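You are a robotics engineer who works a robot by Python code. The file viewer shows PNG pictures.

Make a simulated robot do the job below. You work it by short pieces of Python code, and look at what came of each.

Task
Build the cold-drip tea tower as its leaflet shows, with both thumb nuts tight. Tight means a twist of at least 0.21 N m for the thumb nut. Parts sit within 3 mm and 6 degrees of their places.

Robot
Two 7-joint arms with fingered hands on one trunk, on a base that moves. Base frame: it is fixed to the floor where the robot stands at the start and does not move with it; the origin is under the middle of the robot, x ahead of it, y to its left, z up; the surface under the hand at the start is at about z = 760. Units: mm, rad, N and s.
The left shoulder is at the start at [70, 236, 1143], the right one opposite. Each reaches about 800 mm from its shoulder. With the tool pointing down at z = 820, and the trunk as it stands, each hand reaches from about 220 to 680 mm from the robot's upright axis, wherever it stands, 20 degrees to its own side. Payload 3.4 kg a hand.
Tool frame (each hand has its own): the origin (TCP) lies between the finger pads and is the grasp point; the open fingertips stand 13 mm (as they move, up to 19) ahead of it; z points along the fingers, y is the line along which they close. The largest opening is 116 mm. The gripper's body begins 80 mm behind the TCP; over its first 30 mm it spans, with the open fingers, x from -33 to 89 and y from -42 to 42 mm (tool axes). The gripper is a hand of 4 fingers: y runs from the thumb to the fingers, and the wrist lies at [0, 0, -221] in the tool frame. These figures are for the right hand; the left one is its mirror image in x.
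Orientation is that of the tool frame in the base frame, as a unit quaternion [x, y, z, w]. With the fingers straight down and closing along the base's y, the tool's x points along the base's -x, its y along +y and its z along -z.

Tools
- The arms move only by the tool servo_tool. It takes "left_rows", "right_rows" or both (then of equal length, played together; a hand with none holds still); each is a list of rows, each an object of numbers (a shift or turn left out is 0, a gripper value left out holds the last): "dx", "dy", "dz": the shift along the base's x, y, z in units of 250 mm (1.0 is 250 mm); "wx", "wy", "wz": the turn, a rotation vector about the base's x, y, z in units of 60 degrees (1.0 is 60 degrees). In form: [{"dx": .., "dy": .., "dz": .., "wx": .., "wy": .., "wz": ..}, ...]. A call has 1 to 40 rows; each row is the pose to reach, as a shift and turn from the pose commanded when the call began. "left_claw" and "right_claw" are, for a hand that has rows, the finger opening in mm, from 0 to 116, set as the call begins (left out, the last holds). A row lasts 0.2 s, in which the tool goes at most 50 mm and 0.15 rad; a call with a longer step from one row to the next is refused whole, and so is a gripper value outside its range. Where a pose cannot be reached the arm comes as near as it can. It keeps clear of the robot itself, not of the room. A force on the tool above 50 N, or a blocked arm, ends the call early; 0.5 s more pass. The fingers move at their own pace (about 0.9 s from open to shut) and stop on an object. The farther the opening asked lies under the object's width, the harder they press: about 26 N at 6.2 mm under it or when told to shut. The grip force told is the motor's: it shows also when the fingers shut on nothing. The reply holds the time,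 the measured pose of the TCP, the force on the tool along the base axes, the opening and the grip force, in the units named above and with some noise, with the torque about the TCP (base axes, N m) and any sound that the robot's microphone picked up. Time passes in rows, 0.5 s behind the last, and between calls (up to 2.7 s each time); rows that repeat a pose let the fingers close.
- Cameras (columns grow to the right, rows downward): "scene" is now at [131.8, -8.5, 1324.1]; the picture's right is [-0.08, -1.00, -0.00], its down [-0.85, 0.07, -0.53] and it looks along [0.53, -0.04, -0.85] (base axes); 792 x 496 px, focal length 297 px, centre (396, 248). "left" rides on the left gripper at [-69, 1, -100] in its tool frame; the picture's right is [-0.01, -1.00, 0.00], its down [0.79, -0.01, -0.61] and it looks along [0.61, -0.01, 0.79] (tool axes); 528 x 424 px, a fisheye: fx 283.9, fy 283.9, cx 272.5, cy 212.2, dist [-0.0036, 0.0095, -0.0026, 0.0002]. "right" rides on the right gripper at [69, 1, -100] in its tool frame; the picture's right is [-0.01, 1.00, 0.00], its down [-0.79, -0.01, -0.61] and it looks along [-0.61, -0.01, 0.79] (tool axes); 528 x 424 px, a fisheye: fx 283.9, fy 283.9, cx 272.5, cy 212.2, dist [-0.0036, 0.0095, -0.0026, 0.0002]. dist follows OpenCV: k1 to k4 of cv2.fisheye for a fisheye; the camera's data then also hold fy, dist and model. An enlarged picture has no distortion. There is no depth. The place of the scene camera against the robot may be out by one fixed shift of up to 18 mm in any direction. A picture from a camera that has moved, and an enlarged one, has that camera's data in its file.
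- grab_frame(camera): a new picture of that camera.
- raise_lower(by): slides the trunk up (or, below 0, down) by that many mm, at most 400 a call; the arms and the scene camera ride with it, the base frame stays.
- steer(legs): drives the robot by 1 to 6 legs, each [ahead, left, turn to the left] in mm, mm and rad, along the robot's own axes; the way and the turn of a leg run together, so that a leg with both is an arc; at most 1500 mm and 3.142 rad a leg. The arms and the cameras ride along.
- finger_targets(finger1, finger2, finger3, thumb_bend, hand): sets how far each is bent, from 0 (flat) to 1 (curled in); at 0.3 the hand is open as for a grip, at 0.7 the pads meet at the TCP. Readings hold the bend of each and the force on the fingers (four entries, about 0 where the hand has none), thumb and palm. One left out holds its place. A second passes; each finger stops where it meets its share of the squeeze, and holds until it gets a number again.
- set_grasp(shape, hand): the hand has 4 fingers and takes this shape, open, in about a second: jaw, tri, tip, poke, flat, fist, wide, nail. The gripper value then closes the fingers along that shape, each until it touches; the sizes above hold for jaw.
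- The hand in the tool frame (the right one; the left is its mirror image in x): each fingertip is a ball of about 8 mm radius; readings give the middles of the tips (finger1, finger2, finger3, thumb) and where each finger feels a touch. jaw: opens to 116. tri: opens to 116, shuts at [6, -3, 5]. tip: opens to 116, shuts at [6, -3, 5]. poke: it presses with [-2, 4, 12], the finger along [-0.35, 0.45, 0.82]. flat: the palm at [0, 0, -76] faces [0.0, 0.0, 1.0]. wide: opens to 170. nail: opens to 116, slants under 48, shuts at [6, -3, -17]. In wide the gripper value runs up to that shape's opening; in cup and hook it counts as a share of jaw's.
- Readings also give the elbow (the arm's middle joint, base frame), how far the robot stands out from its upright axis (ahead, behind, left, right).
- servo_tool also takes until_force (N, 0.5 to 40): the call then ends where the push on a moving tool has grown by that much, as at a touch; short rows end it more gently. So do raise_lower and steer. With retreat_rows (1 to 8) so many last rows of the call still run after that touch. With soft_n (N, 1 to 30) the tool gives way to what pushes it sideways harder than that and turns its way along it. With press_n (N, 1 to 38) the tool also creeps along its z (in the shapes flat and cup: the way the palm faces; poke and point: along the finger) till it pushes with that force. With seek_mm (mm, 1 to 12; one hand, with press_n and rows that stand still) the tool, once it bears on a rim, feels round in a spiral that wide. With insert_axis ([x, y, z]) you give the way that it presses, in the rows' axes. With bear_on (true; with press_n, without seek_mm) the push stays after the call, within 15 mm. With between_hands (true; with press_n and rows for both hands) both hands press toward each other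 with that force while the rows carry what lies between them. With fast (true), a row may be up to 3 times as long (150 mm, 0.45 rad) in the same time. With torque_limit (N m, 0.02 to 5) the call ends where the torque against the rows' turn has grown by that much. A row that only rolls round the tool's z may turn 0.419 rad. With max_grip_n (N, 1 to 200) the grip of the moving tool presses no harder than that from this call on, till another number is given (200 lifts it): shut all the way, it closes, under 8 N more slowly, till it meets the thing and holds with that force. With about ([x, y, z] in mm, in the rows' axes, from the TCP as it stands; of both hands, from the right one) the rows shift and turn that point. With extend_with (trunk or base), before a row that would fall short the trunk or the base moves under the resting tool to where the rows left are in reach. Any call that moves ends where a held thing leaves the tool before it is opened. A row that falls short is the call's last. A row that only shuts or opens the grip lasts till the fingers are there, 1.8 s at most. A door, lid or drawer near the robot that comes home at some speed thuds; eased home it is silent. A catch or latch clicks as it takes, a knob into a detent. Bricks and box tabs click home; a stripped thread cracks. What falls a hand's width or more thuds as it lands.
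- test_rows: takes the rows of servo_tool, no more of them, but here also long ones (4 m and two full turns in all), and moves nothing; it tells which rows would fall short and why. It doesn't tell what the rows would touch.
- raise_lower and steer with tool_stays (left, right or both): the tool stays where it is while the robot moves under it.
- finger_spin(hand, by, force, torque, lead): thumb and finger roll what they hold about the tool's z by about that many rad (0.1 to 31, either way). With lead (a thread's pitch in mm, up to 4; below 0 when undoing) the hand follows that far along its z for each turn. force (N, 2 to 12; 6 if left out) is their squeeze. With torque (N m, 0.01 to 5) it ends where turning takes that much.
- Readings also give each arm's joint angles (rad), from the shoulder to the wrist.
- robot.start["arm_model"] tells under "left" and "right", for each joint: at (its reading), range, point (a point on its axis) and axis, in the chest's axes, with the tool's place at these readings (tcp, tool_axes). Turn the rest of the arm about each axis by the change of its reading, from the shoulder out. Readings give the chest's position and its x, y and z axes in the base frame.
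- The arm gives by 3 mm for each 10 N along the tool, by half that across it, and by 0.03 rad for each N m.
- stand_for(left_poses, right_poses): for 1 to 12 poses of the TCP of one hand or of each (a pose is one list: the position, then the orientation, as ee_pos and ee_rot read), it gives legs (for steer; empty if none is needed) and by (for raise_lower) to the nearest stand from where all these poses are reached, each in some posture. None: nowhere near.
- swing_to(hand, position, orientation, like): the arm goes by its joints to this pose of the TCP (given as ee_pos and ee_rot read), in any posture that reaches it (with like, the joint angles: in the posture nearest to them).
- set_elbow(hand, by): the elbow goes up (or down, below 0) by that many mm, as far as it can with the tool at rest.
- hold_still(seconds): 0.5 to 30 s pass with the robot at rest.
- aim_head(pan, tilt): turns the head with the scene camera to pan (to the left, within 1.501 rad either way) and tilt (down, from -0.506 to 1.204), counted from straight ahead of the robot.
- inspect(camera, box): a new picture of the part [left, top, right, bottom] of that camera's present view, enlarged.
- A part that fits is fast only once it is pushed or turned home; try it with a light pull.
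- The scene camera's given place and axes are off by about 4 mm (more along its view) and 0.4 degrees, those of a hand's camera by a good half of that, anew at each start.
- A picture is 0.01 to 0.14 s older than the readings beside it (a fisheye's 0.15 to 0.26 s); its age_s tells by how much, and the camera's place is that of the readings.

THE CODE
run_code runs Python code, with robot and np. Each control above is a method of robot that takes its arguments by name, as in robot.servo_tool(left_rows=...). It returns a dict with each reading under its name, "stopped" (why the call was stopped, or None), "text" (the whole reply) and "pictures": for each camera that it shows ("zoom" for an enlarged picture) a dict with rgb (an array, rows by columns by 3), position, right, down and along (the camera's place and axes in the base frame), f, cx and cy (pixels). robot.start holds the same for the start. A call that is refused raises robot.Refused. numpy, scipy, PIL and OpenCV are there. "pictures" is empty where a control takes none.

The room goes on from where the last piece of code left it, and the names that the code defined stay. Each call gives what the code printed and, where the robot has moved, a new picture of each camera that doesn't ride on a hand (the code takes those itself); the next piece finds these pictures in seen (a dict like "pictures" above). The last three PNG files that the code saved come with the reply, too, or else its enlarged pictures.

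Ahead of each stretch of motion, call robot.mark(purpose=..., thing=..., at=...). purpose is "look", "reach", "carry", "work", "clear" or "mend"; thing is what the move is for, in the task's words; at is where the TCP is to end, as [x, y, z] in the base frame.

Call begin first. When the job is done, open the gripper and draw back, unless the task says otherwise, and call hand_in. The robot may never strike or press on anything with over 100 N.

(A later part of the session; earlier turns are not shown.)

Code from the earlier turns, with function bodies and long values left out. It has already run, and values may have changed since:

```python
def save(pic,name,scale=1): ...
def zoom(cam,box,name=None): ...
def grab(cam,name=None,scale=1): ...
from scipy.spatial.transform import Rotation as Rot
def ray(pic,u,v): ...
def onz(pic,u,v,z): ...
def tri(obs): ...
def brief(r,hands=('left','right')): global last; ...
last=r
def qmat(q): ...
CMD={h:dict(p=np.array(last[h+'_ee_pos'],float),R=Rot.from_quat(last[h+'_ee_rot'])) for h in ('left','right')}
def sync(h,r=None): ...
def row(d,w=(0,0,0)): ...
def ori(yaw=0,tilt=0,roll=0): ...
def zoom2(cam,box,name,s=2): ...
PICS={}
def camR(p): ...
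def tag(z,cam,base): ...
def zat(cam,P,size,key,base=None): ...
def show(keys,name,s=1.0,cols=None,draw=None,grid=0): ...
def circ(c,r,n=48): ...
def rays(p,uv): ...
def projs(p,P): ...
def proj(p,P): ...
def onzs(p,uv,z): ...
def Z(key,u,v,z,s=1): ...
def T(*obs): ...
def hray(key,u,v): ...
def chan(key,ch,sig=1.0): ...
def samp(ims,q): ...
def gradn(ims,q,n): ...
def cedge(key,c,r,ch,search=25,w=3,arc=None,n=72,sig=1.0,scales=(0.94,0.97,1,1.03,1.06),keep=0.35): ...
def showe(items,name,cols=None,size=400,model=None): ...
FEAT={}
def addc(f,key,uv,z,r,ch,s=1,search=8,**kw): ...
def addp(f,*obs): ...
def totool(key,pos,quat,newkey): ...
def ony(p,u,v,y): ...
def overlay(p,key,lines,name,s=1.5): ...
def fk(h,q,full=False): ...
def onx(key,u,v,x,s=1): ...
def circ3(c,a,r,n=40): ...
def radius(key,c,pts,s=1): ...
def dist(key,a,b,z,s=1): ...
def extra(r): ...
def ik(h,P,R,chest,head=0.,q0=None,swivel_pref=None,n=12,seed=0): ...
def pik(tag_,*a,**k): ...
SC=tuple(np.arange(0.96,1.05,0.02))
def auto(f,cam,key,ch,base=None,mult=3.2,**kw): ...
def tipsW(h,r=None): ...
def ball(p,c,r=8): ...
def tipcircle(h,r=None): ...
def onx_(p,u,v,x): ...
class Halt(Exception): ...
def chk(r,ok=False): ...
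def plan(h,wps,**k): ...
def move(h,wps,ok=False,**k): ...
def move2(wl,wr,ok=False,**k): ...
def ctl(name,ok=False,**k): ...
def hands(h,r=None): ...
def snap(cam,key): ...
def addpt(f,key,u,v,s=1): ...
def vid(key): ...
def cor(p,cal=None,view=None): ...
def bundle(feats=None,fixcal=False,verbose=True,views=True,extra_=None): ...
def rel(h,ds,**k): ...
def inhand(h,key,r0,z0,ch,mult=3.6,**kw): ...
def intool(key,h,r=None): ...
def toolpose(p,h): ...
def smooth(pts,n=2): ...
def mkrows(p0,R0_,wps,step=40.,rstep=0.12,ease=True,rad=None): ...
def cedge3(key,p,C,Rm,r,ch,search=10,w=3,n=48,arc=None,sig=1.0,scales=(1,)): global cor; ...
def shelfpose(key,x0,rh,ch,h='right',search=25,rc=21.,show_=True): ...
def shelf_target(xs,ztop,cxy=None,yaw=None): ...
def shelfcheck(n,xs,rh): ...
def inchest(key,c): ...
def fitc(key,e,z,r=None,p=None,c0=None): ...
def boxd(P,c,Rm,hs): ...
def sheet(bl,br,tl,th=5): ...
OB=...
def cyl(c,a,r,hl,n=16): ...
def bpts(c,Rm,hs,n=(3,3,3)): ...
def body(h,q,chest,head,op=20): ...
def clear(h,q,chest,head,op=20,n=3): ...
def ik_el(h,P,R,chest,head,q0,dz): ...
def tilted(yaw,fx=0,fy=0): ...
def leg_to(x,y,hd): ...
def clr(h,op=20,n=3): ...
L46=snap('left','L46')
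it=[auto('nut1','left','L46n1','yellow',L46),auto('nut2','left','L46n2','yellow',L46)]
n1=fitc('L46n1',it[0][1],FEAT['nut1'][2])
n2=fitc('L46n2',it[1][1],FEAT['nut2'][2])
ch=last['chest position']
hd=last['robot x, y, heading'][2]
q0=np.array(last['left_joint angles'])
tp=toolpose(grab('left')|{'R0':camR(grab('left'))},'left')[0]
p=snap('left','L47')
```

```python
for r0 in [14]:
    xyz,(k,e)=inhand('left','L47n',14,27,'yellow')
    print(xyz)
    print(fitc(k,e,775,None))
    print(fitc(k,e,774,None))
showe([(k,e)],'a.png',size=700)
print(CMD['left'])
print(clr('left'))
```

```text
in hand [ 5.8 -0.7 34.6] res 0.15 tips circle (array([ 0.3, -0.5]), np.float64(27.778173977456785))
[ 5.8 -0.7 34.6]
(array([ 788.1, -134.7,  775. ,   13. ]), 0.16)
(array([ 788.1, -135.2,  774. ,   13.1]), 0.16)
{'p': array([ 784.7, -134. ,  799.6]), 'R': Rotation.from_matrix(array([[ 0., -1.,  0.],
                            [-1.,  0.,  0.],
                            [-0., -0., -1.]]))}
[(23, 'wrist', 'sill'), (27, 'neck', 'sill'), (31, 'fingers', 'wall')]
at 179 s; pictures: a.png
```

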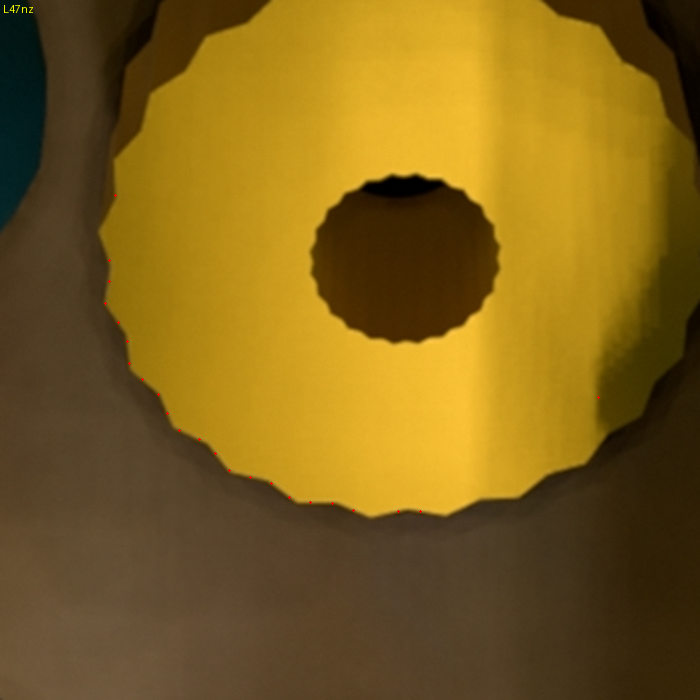

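```python
print(FEAT['nut1'] if not isinstance(FEAT['nut1'],list) else len(FEAT['nut1']))
zat('left',[788,-135,775],50,'L47z')
show(['L47z'],'a.png',1.5,grid=50,draw=[(circ([788,-135,775],13.5),(255,0,0)),(circ([788,-135,775],4.0),(0,255,0))])
```

```text
[ 787.7 -134.9  774.9   14.1]
at 179 s; pictures: a.png
```

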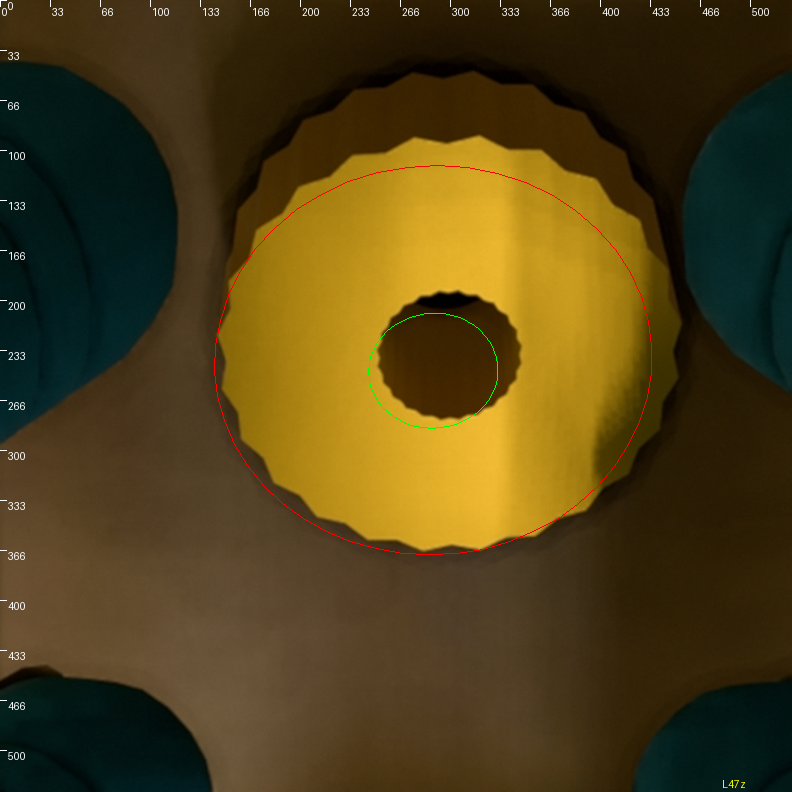

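```python
robot.mark(purpose='reach',thing='first thumb nut',at=[786,-135,774.5])
r=rel('left',[[1.1,-1.1,-10],[1.1,-1.1,-25]],step=5,until_force=4,ok=True)
print(last['stopped'],last['left_ee_pos'],last['left_wrist_force'],last['left_finger forces'])
p=snap('left','L48'); print(toolpose(p,'left')[0])
show(['L48'],'a.png',2)
```

```text
t 180.9 stopped: None
  left pos [785.1, -134.9, 773.6] rot [0.707, -0.707, -0.001, -0.002] F [0.3, -0.5, -0.3] T [-0.02, 0.0, 0.01] w 23.0 gf 0.1 elbow [593.6, -25.9, 1212.4]
  base [228.5, -323.5, -0.21] trunk [-811.0, 129.0]
   > left joints allow a turn about the tool's z of: [3.665, -2.443]
None [785.1, -134.9, 773.6] [0.3, -0.5, -0.3] [0.0, 0.0, 0.0, 0.0, 0.0, 0.0]
[ 788.6 -136.   775.5]
at 181 s; pictures: scene, a.png
```

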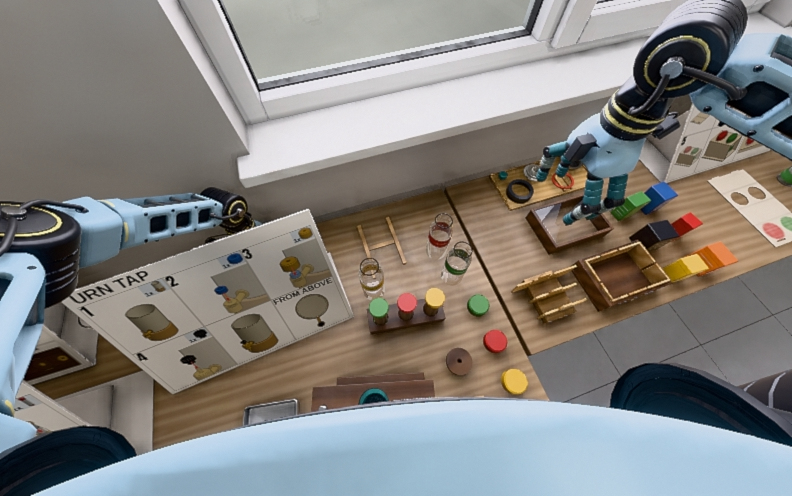

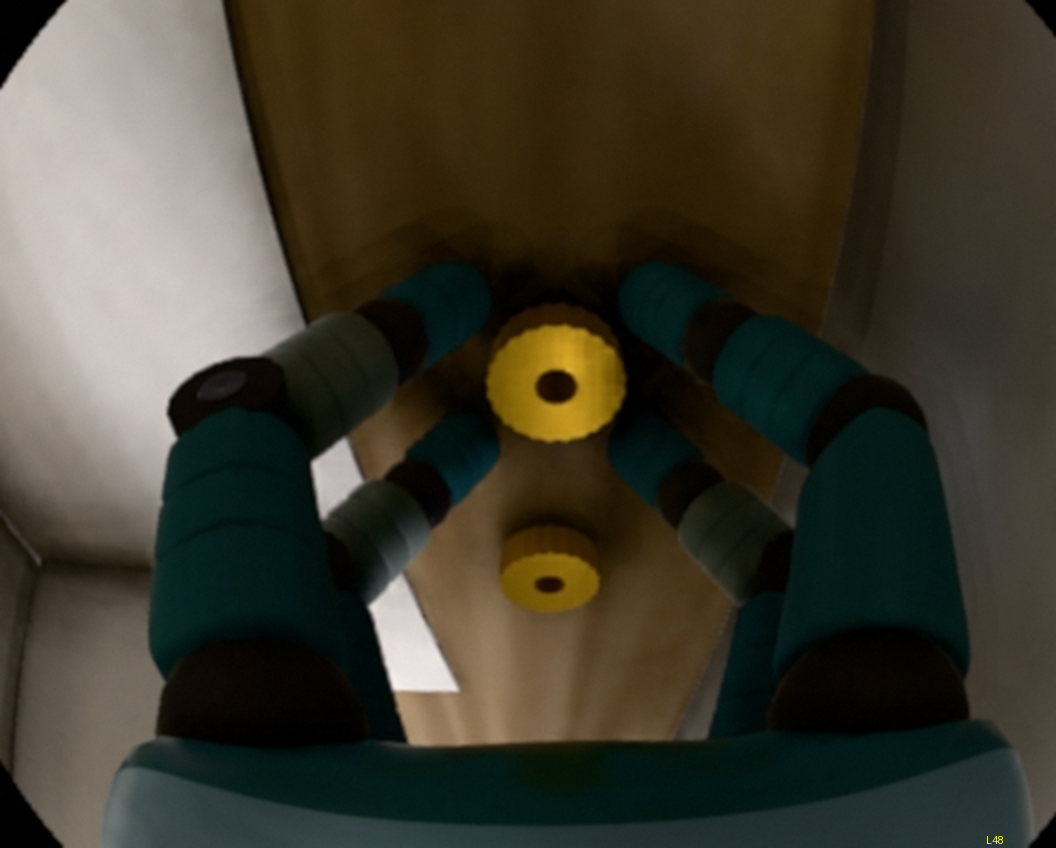

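```python
xyz,(k,e)=inhand('left','L48n',14.0,0,'yellow',mult=3.4,search=45)
print(fitc(k,e,775,None))
show([k],'a.png',1.3,grid=50)
showe([(k,e)],'b.png',size=600)
print(last['left_fingertips'])
```

```text
in hand [-0.4  0.6  0.7] res 0.15 tips circle (array([ 0.3, -0.5]), np.float64(27.778173977456785))
(array([ 788. , -135.5,  775. ,   14. ]), 0.14)
[[-19.1, 19.5, 3.8], [19.3, 19.6, 4.6], [19.6, -20.6, 4.7], [-19.7, -19.7, 5.7]]
at 181 s; pictures: a.png, b.png
```

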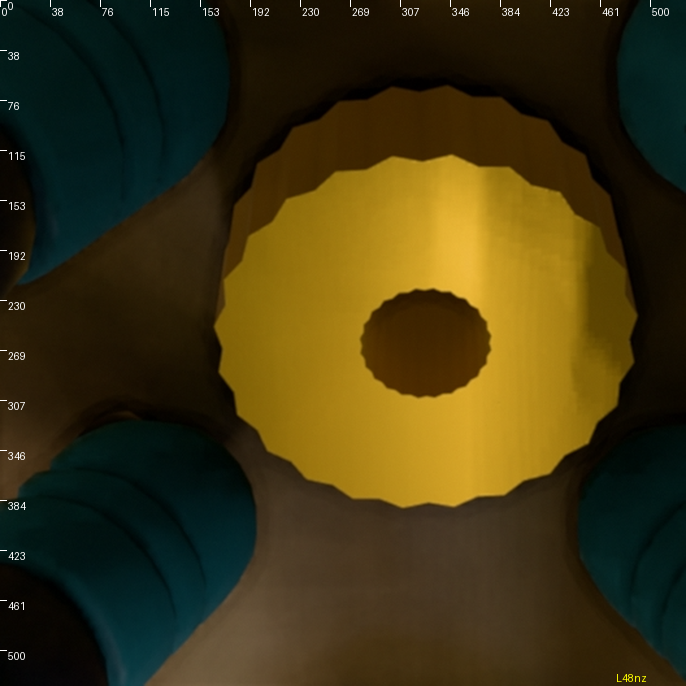

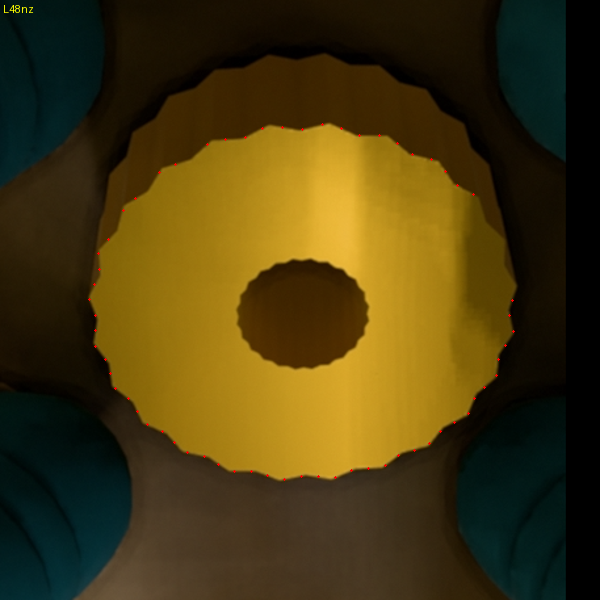

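```python
r=ctl('servo_tool',left_rows=[row([0,0,0],[0,0,0])]*3,left_claw=0,max_grip_n=6,ok=True)
print(r['text'])
xyz,(k,e)=inhand('left','L49n',14.0,0,'yellow',mult=4.5,search=45)
show([k],'a.png',1.3,grid=50)
```

```text
t 182.4 stopped: None
  left pos [785.0, -135.1, 773.5] rot [0.707, -0.707, -0.001, -0.003] F [-0.1, -0.6, -0.2] T [0.01, 0.02, 0.0] w 0.0 gf 6.7 elbow [593.6, -25.9, 1212.4]
  right pos [554.3, -710.9, 1100.4] rot [-0.695, 0.719, 0.001, 0.002] F [0.0, 0.1, 0.7] T [0.01, 0.03, 0.0] w 69.6 gf 0.1 elbow [276.2, -843.5, 1295.6]
  base [228.5, -323.5, -0.21] trunk [-811.0, 129.0]
   > left joints allow a turn about the tool's z of: [3.665, -2.443]
time: 182.4
left_ee_pos: [785.0, -135.1, 773.5]
left_ee_rot: [0.707, -0.707, -0.001, -0.003]
left_wrist_force: [-0.1, -0.6, -0.2]
left_mean force: [-0.03, 0.02, 0.08]
left_torque: [0.01, 0.02, 0.0]
left_grip_width: 0.0
left_gripper_force: 6.7
left_shape: tip
left_bend: [0.7, 0.71, 0.71, 0.71]
left_finger forces: [0.0, 0.1, 0.0, 0.0, 5.9, 0.0]
left_fingertips: [[-19.4, 7.9, 4.0], [19.4, 6.5, 4.3], [19.6, -6.5, 3.4], [-18.8, -4.6, 3.7]]
left_touch: [-, -, -, [-16.2, -1.3, 3.7]]
left_joint angles: [1.253, 0.576, -2.185, 1.018, -1.381, 0.763, 0.658]
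left_elbow: [593.6, -25.9, 1212.4]
right_ee_pos: [554.3, -710.9, 1100.4]
right_ee_rot: [-0.695, 0.719, 0.001, 0.002]
right_wrist_force: [0.0, 0.1, 0.7]
right_mean force: [0.03, -0.07, 0.05]
right_torque: [0.01, 0.03, 0.0]
right_grip_width: 69.6
right_gripper_force: 0.1
right_shape: jaw
right_bend: [0.46, 0.46, 0.46, 0.46]
right_finger forces: [0.0, 0.1, 0.0, 0.1, 0.1, 0.0]
right_fingertips: [[19.2, 43.1, 5.0], [-18.0, 43.6, 4.7], [-18.4, -43.5, 5.2], [19.4, -43.4, 4.9]]
right_joint angles: [1.351, 1.365, -1.271, 2.126, -1.562, 1.663, 0.579]
right_elbow: [276.2, -843.5, 1295.6]
left joints allow a turn about the tool's z of: [3.665, -2.443]
trunk travel left (down, up): [-811.0, 129.0]
robot x, y, heading: [228.5, -323.5, -0.21]
stands out: [557.0, 263.0, 437.0, 566.0]
chest position: [235.0, -324.4, 1303.4]
chest axes: [[0.9781, -0.208, -0.0026], [0.208, 0.9781, 0.0004], [0.0025, -0.0009, 1.0]]
head pan, tilt: [-0.101, 1.1]
in hand [ 0.4  1.3 -1.2] res 0.17 tips circle (array([0.2, 1.1]), np.float64(20.34567027760905))
at 182 s; pictures: scene, a.png
```

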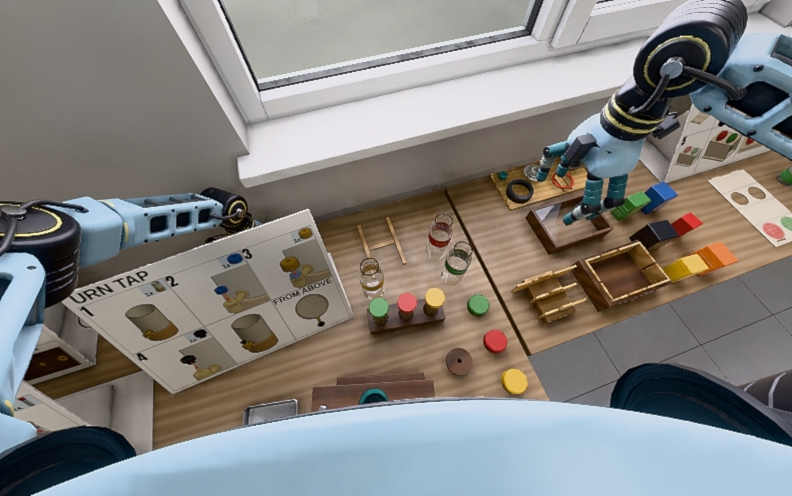

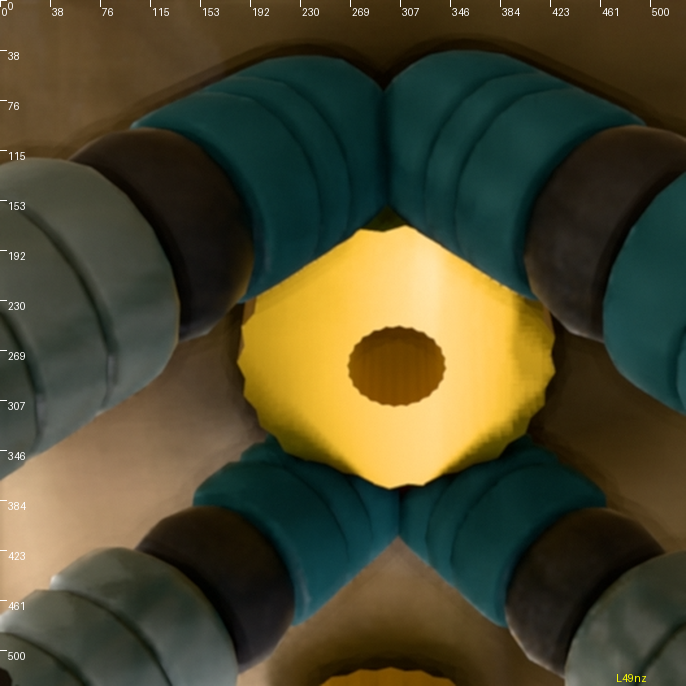

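```python
for key in ['L47z','L48nz','L49nz']:
    e=cedge(key,[788,-135,775],4.3,'dark',search=30)
    print(key,fitc(key,e,775,None),toolpose(SC[key] if key in SC else None,'left')[0] if isinstance(SC,dict) and key in SC else '')
import types
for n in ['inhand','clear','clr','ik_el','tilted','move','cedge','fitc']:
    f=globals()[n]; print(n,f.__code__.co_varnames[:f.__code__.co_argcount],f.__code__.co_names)
print(type(SC))
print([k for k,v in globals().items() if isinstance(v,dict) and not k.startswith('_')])
```

```text
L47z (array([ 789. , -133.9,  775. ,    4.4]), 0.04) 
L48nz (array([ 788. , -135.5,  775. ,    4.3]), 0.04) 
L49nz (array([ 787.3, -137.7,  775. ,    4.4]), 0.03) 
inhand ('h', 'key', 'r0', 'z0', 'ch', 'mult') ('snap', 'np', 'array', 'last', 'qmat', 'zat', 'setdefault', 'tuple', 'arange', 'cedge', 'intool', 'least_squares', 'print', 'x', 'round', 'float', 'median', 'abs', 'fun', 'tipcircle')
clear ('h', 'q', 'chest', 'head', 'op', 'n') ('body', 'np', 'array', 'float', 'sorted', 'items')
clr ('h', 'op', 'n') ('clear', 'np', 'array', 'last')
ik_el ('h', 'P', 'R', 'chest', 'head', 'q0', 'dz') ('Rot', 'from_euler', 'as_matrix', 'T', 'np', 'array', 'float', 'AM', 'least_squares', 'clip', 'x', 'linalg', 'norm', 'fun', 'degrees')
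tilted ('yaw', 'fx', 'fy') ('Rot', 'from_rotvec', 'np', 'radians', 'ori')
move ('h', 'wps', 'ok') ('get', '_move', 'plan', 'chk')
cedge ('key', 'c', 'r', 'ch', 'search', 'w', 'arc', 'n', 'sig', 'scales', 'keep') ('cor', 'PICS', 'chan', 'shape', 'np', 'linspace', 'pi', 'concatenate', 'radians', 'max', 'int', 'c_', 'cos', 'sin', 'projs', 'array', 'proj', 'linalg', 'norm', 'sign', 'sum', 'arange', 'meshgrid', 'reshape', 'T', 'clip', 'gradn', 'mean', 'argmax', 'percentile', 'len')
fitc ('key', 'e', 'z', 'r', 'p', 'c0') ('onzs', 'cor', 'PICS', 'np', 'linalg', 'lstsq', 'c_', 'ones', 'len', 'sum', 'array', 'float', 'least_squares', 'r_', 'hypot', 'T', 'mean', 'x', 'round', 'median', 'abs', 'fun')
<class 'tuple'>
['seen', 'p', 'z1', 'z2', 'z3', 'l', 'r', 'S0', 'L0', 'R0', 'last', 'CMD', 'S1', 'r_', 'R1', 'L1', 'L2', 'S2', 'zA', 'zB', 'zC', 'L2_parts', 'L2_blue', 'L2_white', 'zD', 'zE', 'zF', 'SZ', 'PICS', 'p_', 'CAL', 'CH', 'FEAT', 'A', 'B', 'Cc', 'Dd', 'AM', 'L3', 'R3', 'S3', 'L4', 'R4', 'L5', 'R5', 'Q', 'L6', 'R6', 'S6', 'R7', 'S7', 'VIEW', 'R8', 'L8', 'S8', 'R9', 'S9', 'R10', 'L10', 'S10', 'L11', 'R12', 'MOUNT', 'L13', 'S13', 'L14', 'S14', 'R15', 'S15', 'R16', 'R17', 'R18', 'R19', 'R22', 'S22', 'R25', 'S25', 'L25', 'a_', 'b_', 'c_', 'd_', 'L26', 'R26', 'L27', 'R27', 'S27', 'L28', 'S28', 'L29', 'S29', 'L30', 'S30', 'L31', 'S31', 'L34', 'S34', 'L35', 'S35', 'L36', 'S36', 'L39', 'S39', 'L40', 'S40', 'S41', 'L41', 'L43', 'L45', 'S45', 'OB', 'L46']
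at 182 s; pictures: none, as the robot has not moved
```

```python
print(OB)
ch=np.array(last['chest position']); hd=last['robot x, y, heading'][2]; q0=np.array(last['left_joint angles'])
print(clr('left',n=6))
print(ik_el('left',np.array([785,-135,773.5]),ori(90),ch,hd,q0,0))
import dis
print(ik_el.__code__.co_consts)
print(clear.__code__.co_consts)
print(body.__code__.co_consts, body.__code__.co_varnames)
```

```text
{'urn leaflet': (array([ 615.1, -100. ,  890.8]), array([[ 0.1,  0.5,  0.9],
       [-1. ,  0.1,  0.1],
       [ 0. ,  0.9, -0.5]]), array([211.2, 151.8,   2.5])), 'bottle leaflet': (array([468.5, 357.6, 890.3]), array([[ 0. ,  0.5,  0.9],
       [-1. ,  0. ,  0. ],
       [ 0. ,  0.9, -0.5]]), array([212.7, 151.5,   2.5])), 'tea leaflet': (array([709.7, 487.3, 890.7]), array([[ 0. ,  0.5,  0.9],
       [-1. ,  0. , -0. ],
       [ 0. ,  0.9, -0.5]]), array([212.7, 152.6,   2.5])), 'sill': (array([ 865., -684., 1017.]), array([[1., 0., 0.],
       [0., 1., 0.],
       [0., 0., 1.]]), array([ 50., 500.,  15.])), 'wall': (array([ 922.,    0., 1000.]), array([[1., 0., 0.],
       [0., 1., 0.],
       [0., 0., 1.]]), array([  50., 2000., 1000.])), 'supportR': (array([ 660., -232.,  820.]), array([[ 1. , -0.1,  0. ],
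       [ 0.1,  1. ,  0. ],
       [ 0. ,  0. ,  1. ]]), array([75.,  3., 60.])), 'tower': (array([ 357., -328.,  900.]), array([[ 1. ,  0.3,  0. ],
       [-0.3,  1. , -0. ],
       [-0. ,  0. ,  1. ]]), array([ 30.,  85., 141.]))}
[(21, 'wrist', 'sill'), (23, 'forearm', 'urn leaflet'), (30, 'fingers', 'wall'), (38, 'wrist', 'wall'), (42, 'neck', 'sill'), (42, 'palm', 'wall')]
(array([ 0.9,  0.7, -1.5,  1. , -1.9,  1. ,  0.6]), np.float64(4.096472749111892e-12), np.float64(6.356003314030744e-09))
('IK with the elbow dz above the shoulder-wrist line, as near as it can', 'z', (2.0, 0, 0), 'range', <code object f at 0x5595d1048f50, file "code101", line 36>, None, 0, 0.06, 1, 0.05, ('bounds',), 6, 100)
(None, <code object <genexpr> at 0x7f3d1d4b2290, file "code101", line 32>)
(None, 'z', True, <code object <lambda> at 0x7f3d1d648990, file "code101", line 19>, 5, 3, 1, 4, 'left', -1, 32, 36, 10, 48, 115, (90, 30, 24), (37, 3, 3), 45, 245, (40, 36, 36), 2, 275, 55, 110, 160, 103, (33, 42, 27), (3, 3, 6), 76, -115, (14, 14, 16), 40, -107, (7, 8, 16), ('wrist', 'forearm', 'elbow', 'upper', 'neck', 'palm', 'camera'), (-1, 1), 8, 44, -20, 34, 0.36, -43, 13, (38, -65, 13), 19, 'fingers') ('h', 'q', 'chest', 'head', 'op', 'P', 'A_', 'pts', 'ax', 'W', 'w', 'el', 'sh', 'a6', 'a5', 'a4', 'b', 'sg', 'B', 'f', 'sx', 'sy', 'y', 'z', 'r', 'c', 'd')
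at 182 s; pictures: none, as the robot has not moved
```

```python
def swivel_now(h='left'):
    q0=np.array(last[h+'_joint angles']); ch=np.array(last['chest position']); hd=last['robot x, y, heading'][2]
    P=np.array(last[h+'_ee_pos']); R=Rot.from_quat(last[h+'_ee_rot'])
    best=min(((np.abs(ik_el(h,P,R,ch,hd,q0,s)[0]-q0).max(),s) for s in range(-30,100,4)))
    return best
sw=swivel_now(); print(sw)
s0=sw[1]
for name,P,R in [('now',[787.5,-135.5,775],ori(90)),('n1 near',[787.5,-156,775],ori(90)),('n1 far',[787.5,-117,775],ori(90)),('n2 far',[787,-183,775],ori(90)),('n2 far x-15',[772,-183,775],ori(90))]:
    for s in [s0,s0+10,s0+20]:
        q,e1,e2=ik_el('left',np.array(P,float),R,ch,hd,q0,s)
        print(name,s,round(e1,1),round(e2,1),clear('left',q,ch,hd,op=36,n=4))
```

```text
(np.float64(0.011827135721475424), 34)
now 34 0.0 34.0 [(20, 'wrist', 'sill'), (23, 'forearm', 'urn leaflet'), (25, 'fingers', 'wall'), (37, 'wrist', 'wall')]
now 44 0.0 44.0 [(20, 'wrist', 'sill'), (25, 'fingers', 'wall'), (27, 'forearm', 'urn leaflet'), (38, 'wrist', 'wall')]
now 54 0.0 51.6 [(20, 'wrist', 'sill'), (25, 'fingers', 'wall'), (30, 'forearm', 'urn leaflet'), (38, 'wrist', 'wall')]
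n1 near 34 0.0 34.0 [(9, 'wrist', 'sill'), (22, 'forearm', 'urn leaflet'), (25, 'fingers', 'wall'), (34, 'fingers', 'supportR')]
n1 near 44 0.0 44.0 [(9, 'wrist', 'sill'), (25, 'fingers', 'wall'), (26, 'forearm', 'urn leaflet'), (34, 'fingers', 'supportR')]
n1 near 54 0.0 51.2 [(11, 'wrist', 'sill'), (25, 'fingers', 'wall'), (28, 'forearm', 'urn leaflet'), (34, 'fingers', 'supportR')]
n1 far 34 0.0 34.0 [(24, 'forearm', 'urn leaflet'), (25, 'fingers', 'wall'), (29, 'wrist', 'sill'), (38, 'wrist', 'wall')]
n1 far 44 0.0 44.0 [(25, 'fingers', 'wall'), (28, 'forearm', 'urn leaflet'), (28, 'wrist', 'sill'), (38, 'wrist', 'wall')]
n1 far 54 0.0 52.1 [(25, 'fingers', 'wall'), (27, 'wrist', 'sill'), (31, 'forearm', 'urn leaflet'), (39, 'wrist', 'wall')]
n2 far 34 0.0 34.0 [(-4, 'wrist', 'sill'), (9, 'fingers', 'supportR'), (12, 'palm', 'supportR'), (20, 'forearm', 'urn leaflet')]
n2 far 44 0.0 44.0 [(-3, 'wrist', 'sill'), (9, 'fingers', 'supportR'), (12, 'palm', 'supportR'), (23, 'forearm', 'urn leaflet')]
n2 far 54 0.0 50.7 [(-2, 'wrist', 'sill'), (9, 'fingers', 'supportR'), (12, 'palm', 'supportR'), (23, 'forearm', 'sill')]
n2 far x-15 34 0.0 34.0 [(3, 'wrist', 'sill'), (6, 'fingers', 'supportR'), (6, 'palm', 'supportR'), (11, 'forearm', 'urn leaflet')]
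n2 far x-15 44 0.0 44.0 [(4, 'wrist', 'sill'), (6, 'fingers', 'supportR'), (6, 'palm', 'supportR'), (14, 'forearm', 'urn leaflet')]
n2 far x-15 54 0.0 49.6 [(6, 'fingers', 'supportR'), (6, 'palm', 'supportR'), (6, 'wrist', 'sill'), (15, 'forearm', 'urn leaflet')]
at 182 s; pictures: none, as the robot has not moved
```

```python
tp,Rc=toolpose(PICS['L49nz'],'left'); print(tp)
nut=np.array([787.3,-137.7,775.0]); d=nut-tp; print('nut rel',d)
G=np.array([-19.2,0,4.4])
TILT=np.degrees(np.arctan2(19.2,221+4.4))
for sgn in (1,-1):
    Rt=tilted(90,0,sgn*TILT); print(sgn,Rt.apply([0,0,-221])-Rt.apply(G))
```

```text
[ 788.4 -136.1  775.4]
nut rel [-1.1 -1.6 -0.4]
1 [ -0.    0.  226.2]
-1 [ -0.  -38.3 223. ]
at 182 s; pictures: none, as the robot has not moved
```

```python
RT=tilted(90,0,TILT)
Gt=CMD['left']['p']+np.array([d[0],d[1],-4.4+0.5])
Pt=Gt-RT.apply(G); print(Pt)
q0=np.array(last['left_joint angles'])
q,e1,e2=ik_el('left',Pt+[3,0,2],RT,ch,hd,q0,34); print(clear('left',q,ch,hd,op=38,n=5))
robot.mark(purpose='reach',thing='first thumb nut',at=[float(x) for x in Pt.round(1)])
P0=CMD['left']['p'].copy()
move('left',[(P0+[0,-1,1.5],None),(P0+(Pt-P0)*0.5+[0,0,2],tilted(90,0,TILT/2)),(Pt,RT)],claw=38,step=5,until_force=5,ok=True)
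xyz,(k,e)=inhand('left','L50n',14.0,0,'yellow',mult=4.5,search=45)
show(['L50n'],'a.png',2)
print(last['left_fingertips'],last['left_finger forces'])
```

```text
[ 784.7 -155.4  776.7]
[(18, 'wrist', 'sill'), (24, 'fingers', 'wall'), (26, 'forearm', 'urn leaflet'), (36, 'neck', 'sill'), (38, 'fingers', 'supportR')]
t 184.3 stopped: None
  left pos [785.2, -155.0, 777.7] rot [-0.705, 0.707, -0.031, -0.031] F [0.2, -0.1, 0.9] T [0.03, 0.01, 0.02] w 31.5 gf 1.4 elbow [594.7, -18.9, 1207.1]
  base [228.5, -323.5, -0.21] trunk [-811.0, 129.0]
   > left joints allow a turn about the tool's z of: [3.491, -2.443]
in hand [0.7 6.  3.7] res 0.24 tips circle (array([-0.7, -0.9]), np.float64(28.351698400186024))
[[-19.4, 19.8, 3.8], [18.2, 20.9, 3.6], [18.7, -20.8, 4.3], [-19.0, -23.2, 3.8]] [0.0, 0.1, 1.6, 0.1, 1.7, 0.1]
at 184 s; pictures: scene, a.png
```

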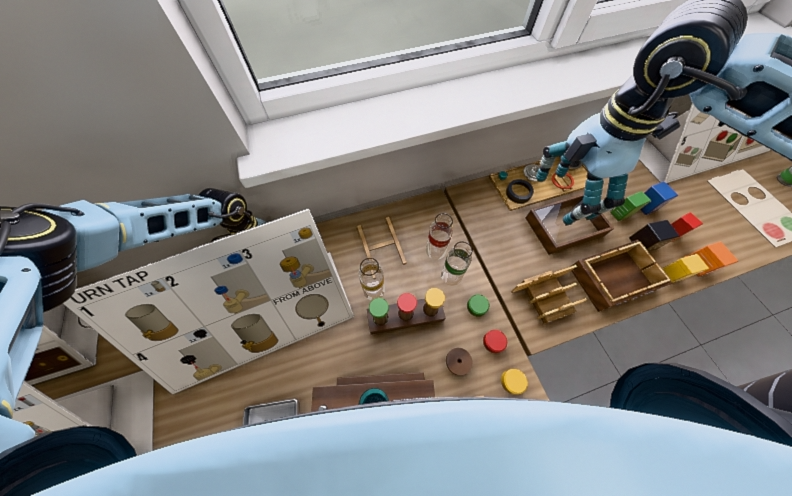

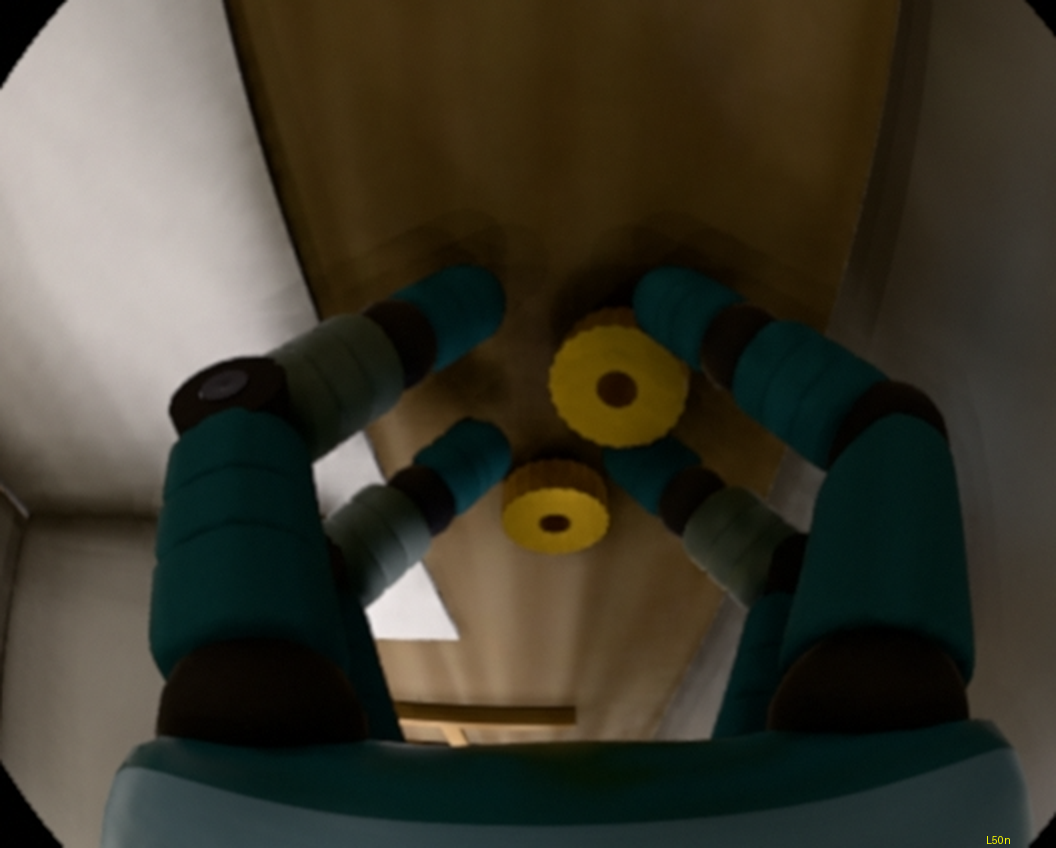

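```python
r=robot.grab_frame(camera='left')
print(r['text'][:1500])
snap('left','L51')
zat('left',[797,-155,775],90,'L51z')
show(['L51','L51z'],'a.png',1.5,grid=50)
```

```text
taken
at 184 s; pictures: a.png
```

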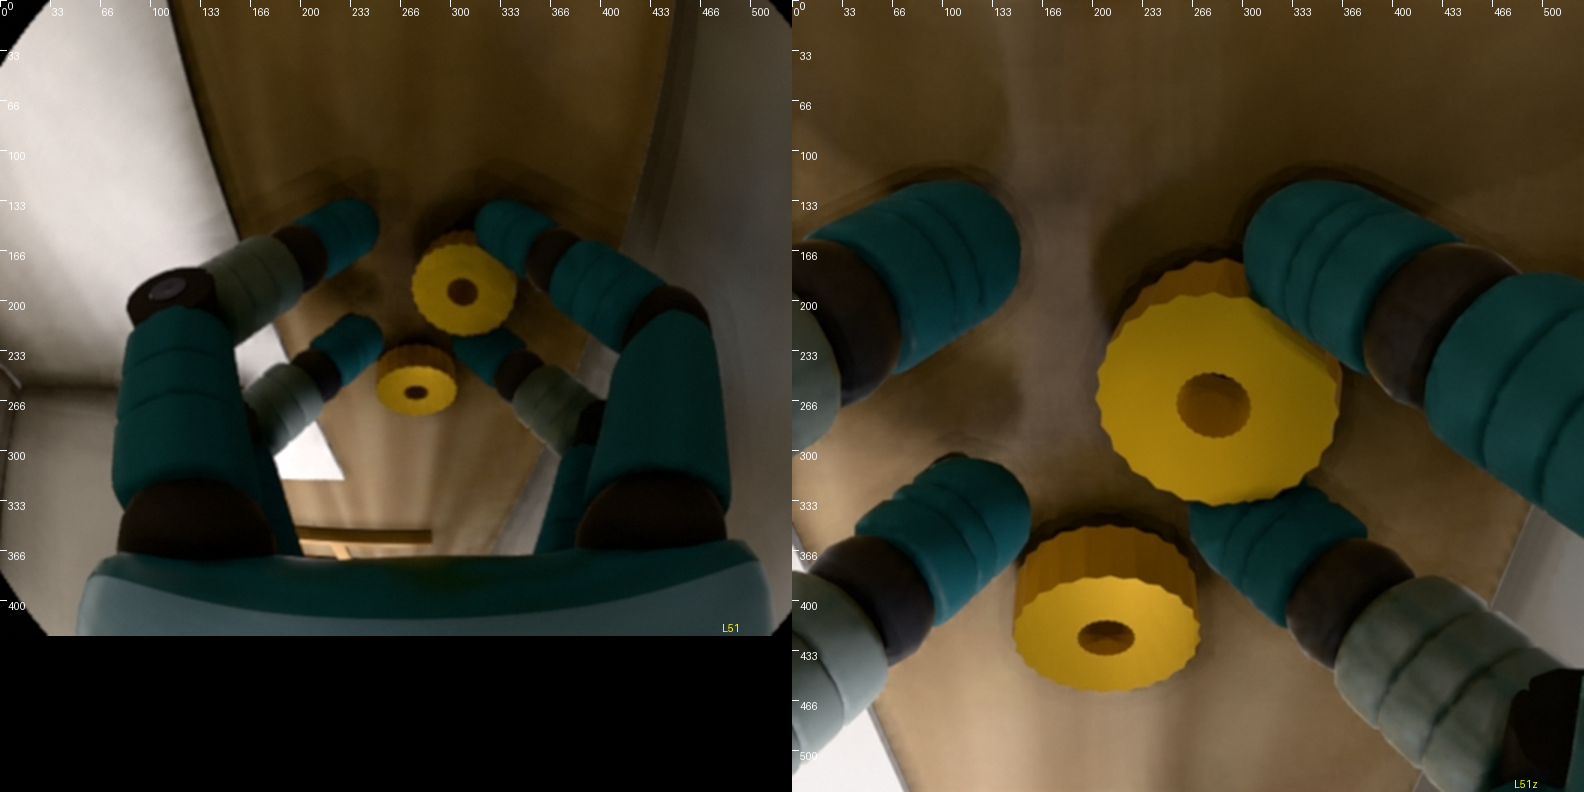

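```python
print({k:last[k] for k in last if k.startswith('left')})
r=ctl('hold_still',seconds=0.5)
print({k:r[k] for k in r if k.startswith('left')})
```

```text
{'left_ee_pos': [785.2, -155.0, 777.7], 'left_ee_rot': [-0.705, 0.707, -0.031, -0.031], 'left_wrist_force': [0.2, -0.1, 0.9], 'left_torque': [0.03, 0.01, 0.02], 'left_grip_width': 31.5, 'left_gripper_force': 1.4, 'left_shape': 'tip', 'left_bend': [0.62, 0.62, 0.61, 0.59], 'left_finger forces': [0.0, 0.1, 1.6, 0.1, 1.7, 0.1], 'left_fingertips': [[-19.4, 19.8, 3.8], [18.2, 20.9, 3.6], [18.7, -20.8, 4.3], [-19.0, -23.2, 3.8]], 'left_touch': [None, None, [11.9, -20.1, 3.5], [-12.9, -21.5, 3.8]], 'left_joint angles': [1.232, 0.597, -2.126, 1.03, -1.325, 0.737, 0.588], 'left_elbow': [594.7, -18.9, 1207.1], "left joints allow a turn about the tool's z of": [3.491, -2.443]}
t 184.8 stopped: None
  left pos [785.3, -155.0, 777.8] rot [-0.705, 0.707, -0.032, -0.031] F [0.1, -0.6, -1.0] T [0.03, 0.01, 0.03] w 36.6 gf 0.7 elbow [594.7, -18.9, 1207.1]
  right pos [554.3, -710.9, 1100.4] rot [-0.695, 0.719, 0.001, 0.002] F [0.7, 0.1, -0.5] T [-0.01, -0.01, 0.01] w 69.6 gf 0.0 elbow [276.2, -843.5, 1295.6]
  base [228.5, -323.5, -0.21] trunk [-811.0, 129.0]
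{'left_ee_pos': [785.3, -155.0, 777.8], 'left_ee_rot': [-0.705, 0.707, -0.032, -0.031], 'left_wrist_force': [0.1, -0.6, -1.0], 'left_mean force': [-0.07, -0.13, -0.03], 'left_torque': [0.03, 0.01, 0.03], 'left_grip_width': 36.6, 'left_gripper_force': 0.7, 'left_shape': 'tip', 'left_bend': [0.59, 0.59, 0.59, 0.57], 'left_finger forces': [0.1, 0.1, 1.5, 0.0, 1.5, 0.1], 'left_fingertips': [[-19.3, 25.6, 4.4], [18.4, 25.0, 4.4], [19.3, -25.1, 4.0], [-18.6, -25.5, 4.2]], 'left_touch': [None, None, [11.9, -24.2, 3.6], [-12.3, -22.8, 4.3]], 'left_joint angles': [1.232, 0.597, -2.126, 1.03, -1.325, 0.737, 0.588], 'left_elbow': [594.7, -18.9, 1207.1]}
at 185 s; pictures: scene
```

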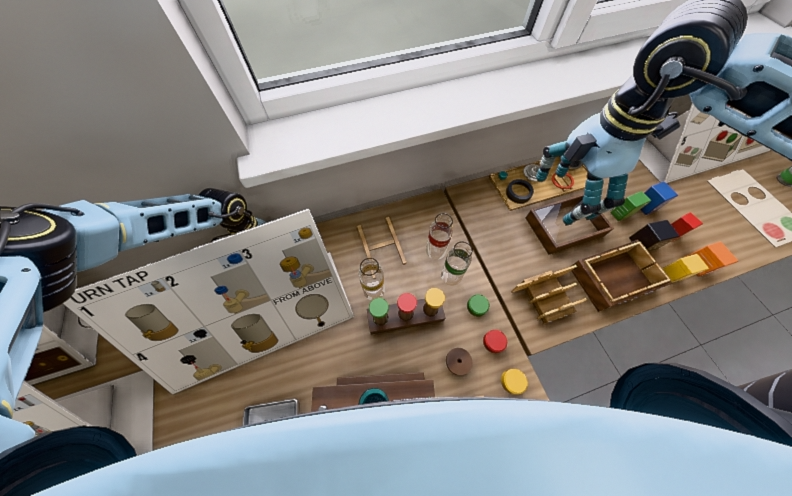

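```python
P0=CMD['left']['p'].copy(); P1=P0+[-6,36,0]
q,e1,e2=ik_el('left',P1+[3,0,2],RT,ch,hd,np.array(last['left_joint angles']),34); print(clear('left',q,ch,hd,op=46,n=4))
robot.mark(purpose='mend',thing='first thumb nut',at=[float(x) for x in P1.round(1)])
move('left',[(P1,RT)],step=8,max_grip_n=10,ok=True)
print(last['left_finger forces'],last['left_touch'] if 'left_touch' in last else None)
r=ctl('finger_targets',hand='left',thumb_bend=0.5,ok=True)
print({k:r[k] for k in r if k.startswith('left')})
snap('left','L52'); zat('left',[795,-119,775],90,'L52z')
show(['L52','L52z'],'a.png',1.5,grid=50)
```

```text
[(24, 'forearm', 'urn leaflet'), (27, 'fingers', 'wall'), (43, 'wrist', 'sill'), (44, 'wrist', 'urn leaflet')]
t 186.4 stopped: None
  left pos [779.6, -118.6, 777.9] rot [-0.705, 0.708, -0.031, -0.032] F [-0.3, -0.5, -0.5] T [-0.02, 0.01, 0.03] w 37.0 gf 0.2 elbow [585.7, 1.1, 1211.3]
  base [228.5, -323.5, -0.21] trunk [-811.0, 129.0]
   > left joints allow a turn about the tool's z of: [3.491, -2.618]
[0.1, 0.0, 1.5, 0.0, 1.2, 0.1] [None, None, [11.9, -23.2, 4.0], [-11.4, -23.4, 3.8]]
t 187.3 stopped: None
  left pos [779.7, -118.6, 778.2] rot [-0.706, 0.707, -0.031, -0.031] F [-0.5, -0.8, -0.4] T [-0.02, 0.0, -0.03] w 46.3 gf 0.0 elbow [585.7, 1.1, 1211.3]
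  right pos [554.4, -710.8, 1100.4] rot [-0.695, 0.719, 0.001, 0.002] F [0.2, -0.8, 0.4] T [0.03, -0.02, -0.02] w 69.6 gf 0.0 elbow [276.2, -843.5, 1295.6]
  base [228.5, -323.5, -0.21] trunk [-811.0, 129.0]
{'left_ee_pos': [779.7, -118.6, 778.2], 'left_ee_rot': [-0.706, 0.707, -0.031, -0.031], 'left_wrist_force': [-0.5, -0.8, -0.4], 'left_mean force': [0.18, 0.29, -0.19], 'left_torque': [-0.02, 0.0, -0.03], 'left_grip_width': 46.3, 'left_gripper_force': 0.0, 'left_shape': 'fingers', 'left_bend': [0.58, 0.58, 0.58, 0.51], 'left_finger forces': [0.0, 0.1, 0.2, 0.0, 0.1, 0.1], 'left_fingertips': [[-19.1, 26.0, 4.5], [20.1, 26.4, 5.1], [19.0, -26.2, 4.0], [-18.8, -35.0, 5.2]], 'left_joint angles': [1.229, 0.686, -2.122, 1.07, -1.323, 0.723, 0.531], 'left_elbow': [585.7, 1.1, 1211.3]}
at 187 s; pictures: scene, a.png
```

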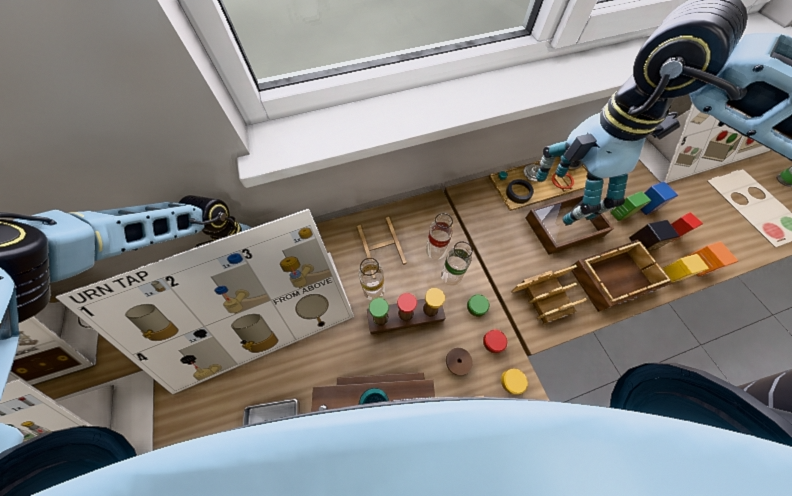

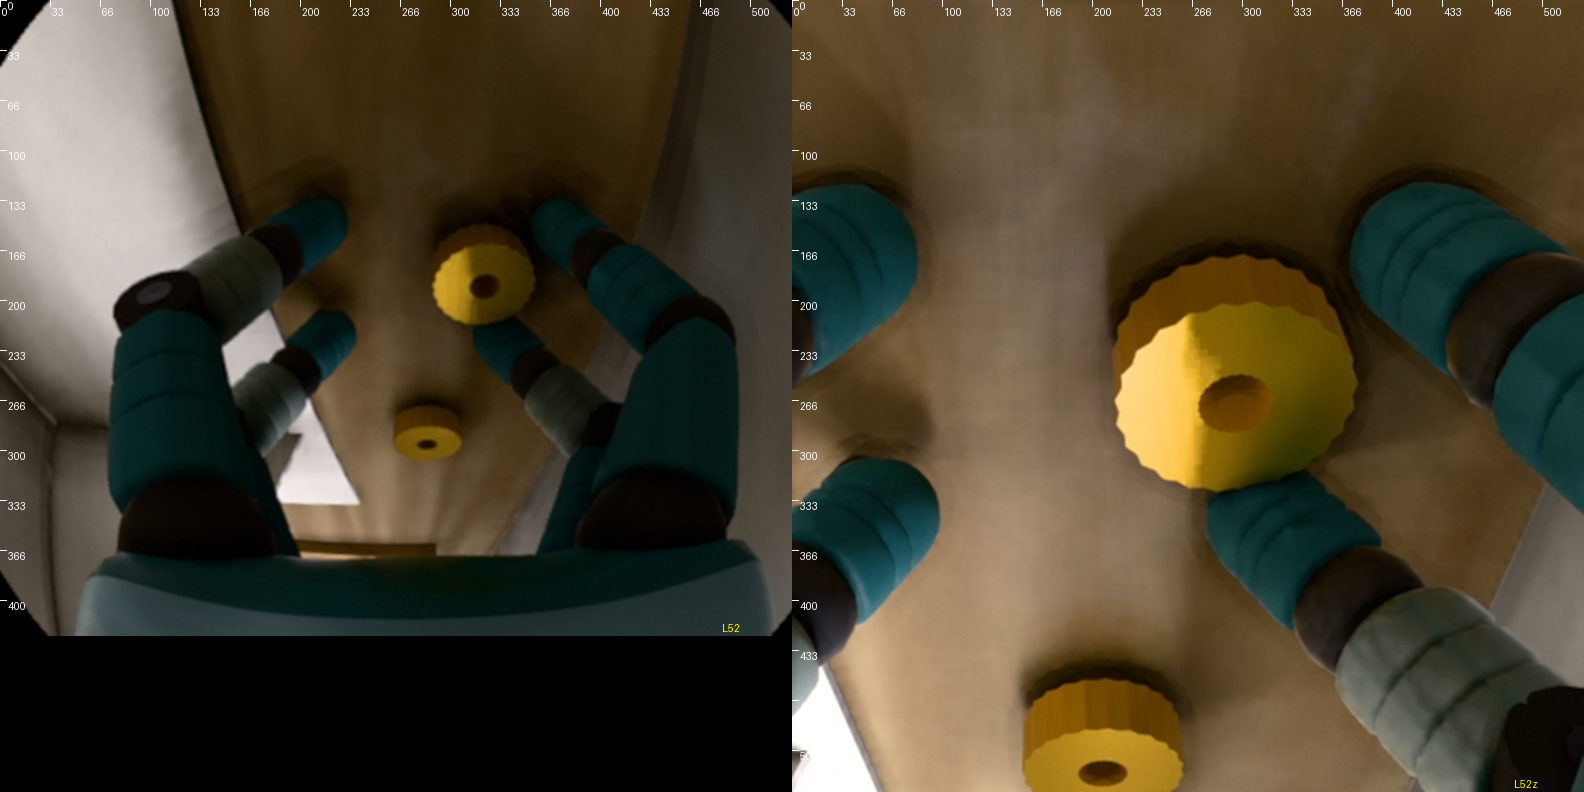

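```python
c=Z('L52z',(1236-792)/1.5,403/1.5,775); print(c)
e=cedge('L52z',c,4.3,'dark',search=10); h1=fitc('L52z',e,775,None); print(h1)
e2=cedge('L52z',c,14.1,'lum',search=8); h2=fitc('L52z',e2,775,None); print(h2)
tp,Rc=toolpose(PICS['L52z'],'left'); print(tp,CMD['left']['p'], Rc.T@(np.array(h1[0][:3])-tp))
showe([('L52z',e),('L52z',e2)],'a.png',size=500)
```

```text
[ 800.4 -120.1  775. ]
(array([ 800.3, -120.2,  775. ,    4.5]), 0.03)
(array([ 800.2, -120.1,  775. ,   14.3]), 0.11)
[ 781.8 -119.6  778.4] [ 778.7 -119.4  776.7] [  0.2 -18.4   3.4]
at 187 s; pictures: a.png
```

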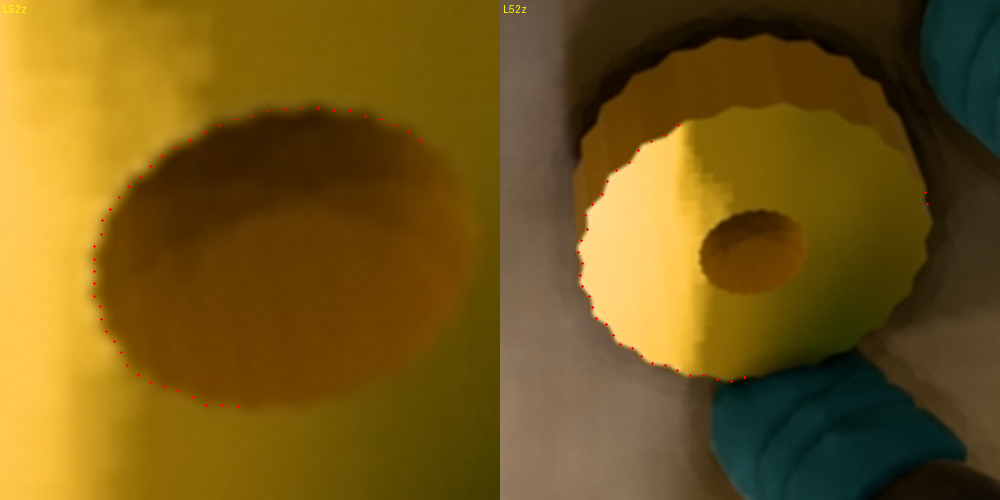

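```python
Gcam=tp+Rc@G
sh=np.array([800.3,-120.2,771.2])-Gcam; print(sh)
P0=CMD['left']['p'].copy(); P1=P0+sh
q,e1,e2=ik_el('left',tp+sh,RT,ch,hd,np.array(last['left_joint angles']),34); print(clear('left',q,ch,hd,op=44,n=4))
robot.mark(purpose='reach',thing='first thumb nut',at=[float(x) for x in P1.round(1)])
move('left',[(P0+[13,-2,0.3],RT),(P0+[sh[0],-11,0],RT),(P1,RT)],claw=44,step=5,max_grip_n=10,until_force=5,ok=True)
print(last['left_finger forces'],last['left_fingertips'])
snap('left','L53'); zat('left',[800,-120,775],80,'L53z')
e=cedge('L53z',[800.3,-120.2,775],4.4,'dark',search=25); h1=fitc('L53z',e,775,None); print(h1)
tp,Rc=toolpose(PICS['L53z'],'left'); print(tp,'nut in tool',Rc.T@(np.array(h1[0][:3])-tp),'G',tp+Rc@G)
show(['L53','L53z'],'a.png',1.5,grid=50)
```

```text
[ 18.4 -19.3  -1.2]
[(9, 'fingers', 'wall'), (18, 'wrist', 'sill'), (27, 'wrist', 'wall'), (30, 'palm', 'wall')]
t 189.3 stopped: None
  left pos [797.7, -137.5, 776.2] rot [-0.706, 0.707, -0.03, -0.031] F [0.9, 0.6, 0.3] T [0.0, 0.0, -0.04] w 44.1 gf 0.1 elbow [589.4, -24.0, 1204.5]
  base [228.5, -323.5, -0.21] trunk [-811.0, 129.0]
   > left joints allow a turn about the tool's z of: [3.491, -2.618]
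[0.5, 0.1, 0.1, 0.0, 0.1, 0.0] [[-18.9, 29.7, 4.8], [19.4, 28.6, 4.3], [18.6, -31.0, 5.5], [-18.6, -30.1, 4.2]]
(array([ 799.9, -120.4,  775. ,    4.4]), 0.03)
[ 800.4 -138.2  776.5] nut in tool [-17.9   0.5  -0.1] G [ 800.4 -119.4  770.5]
at 189 s; pictures: scene, a.png
```

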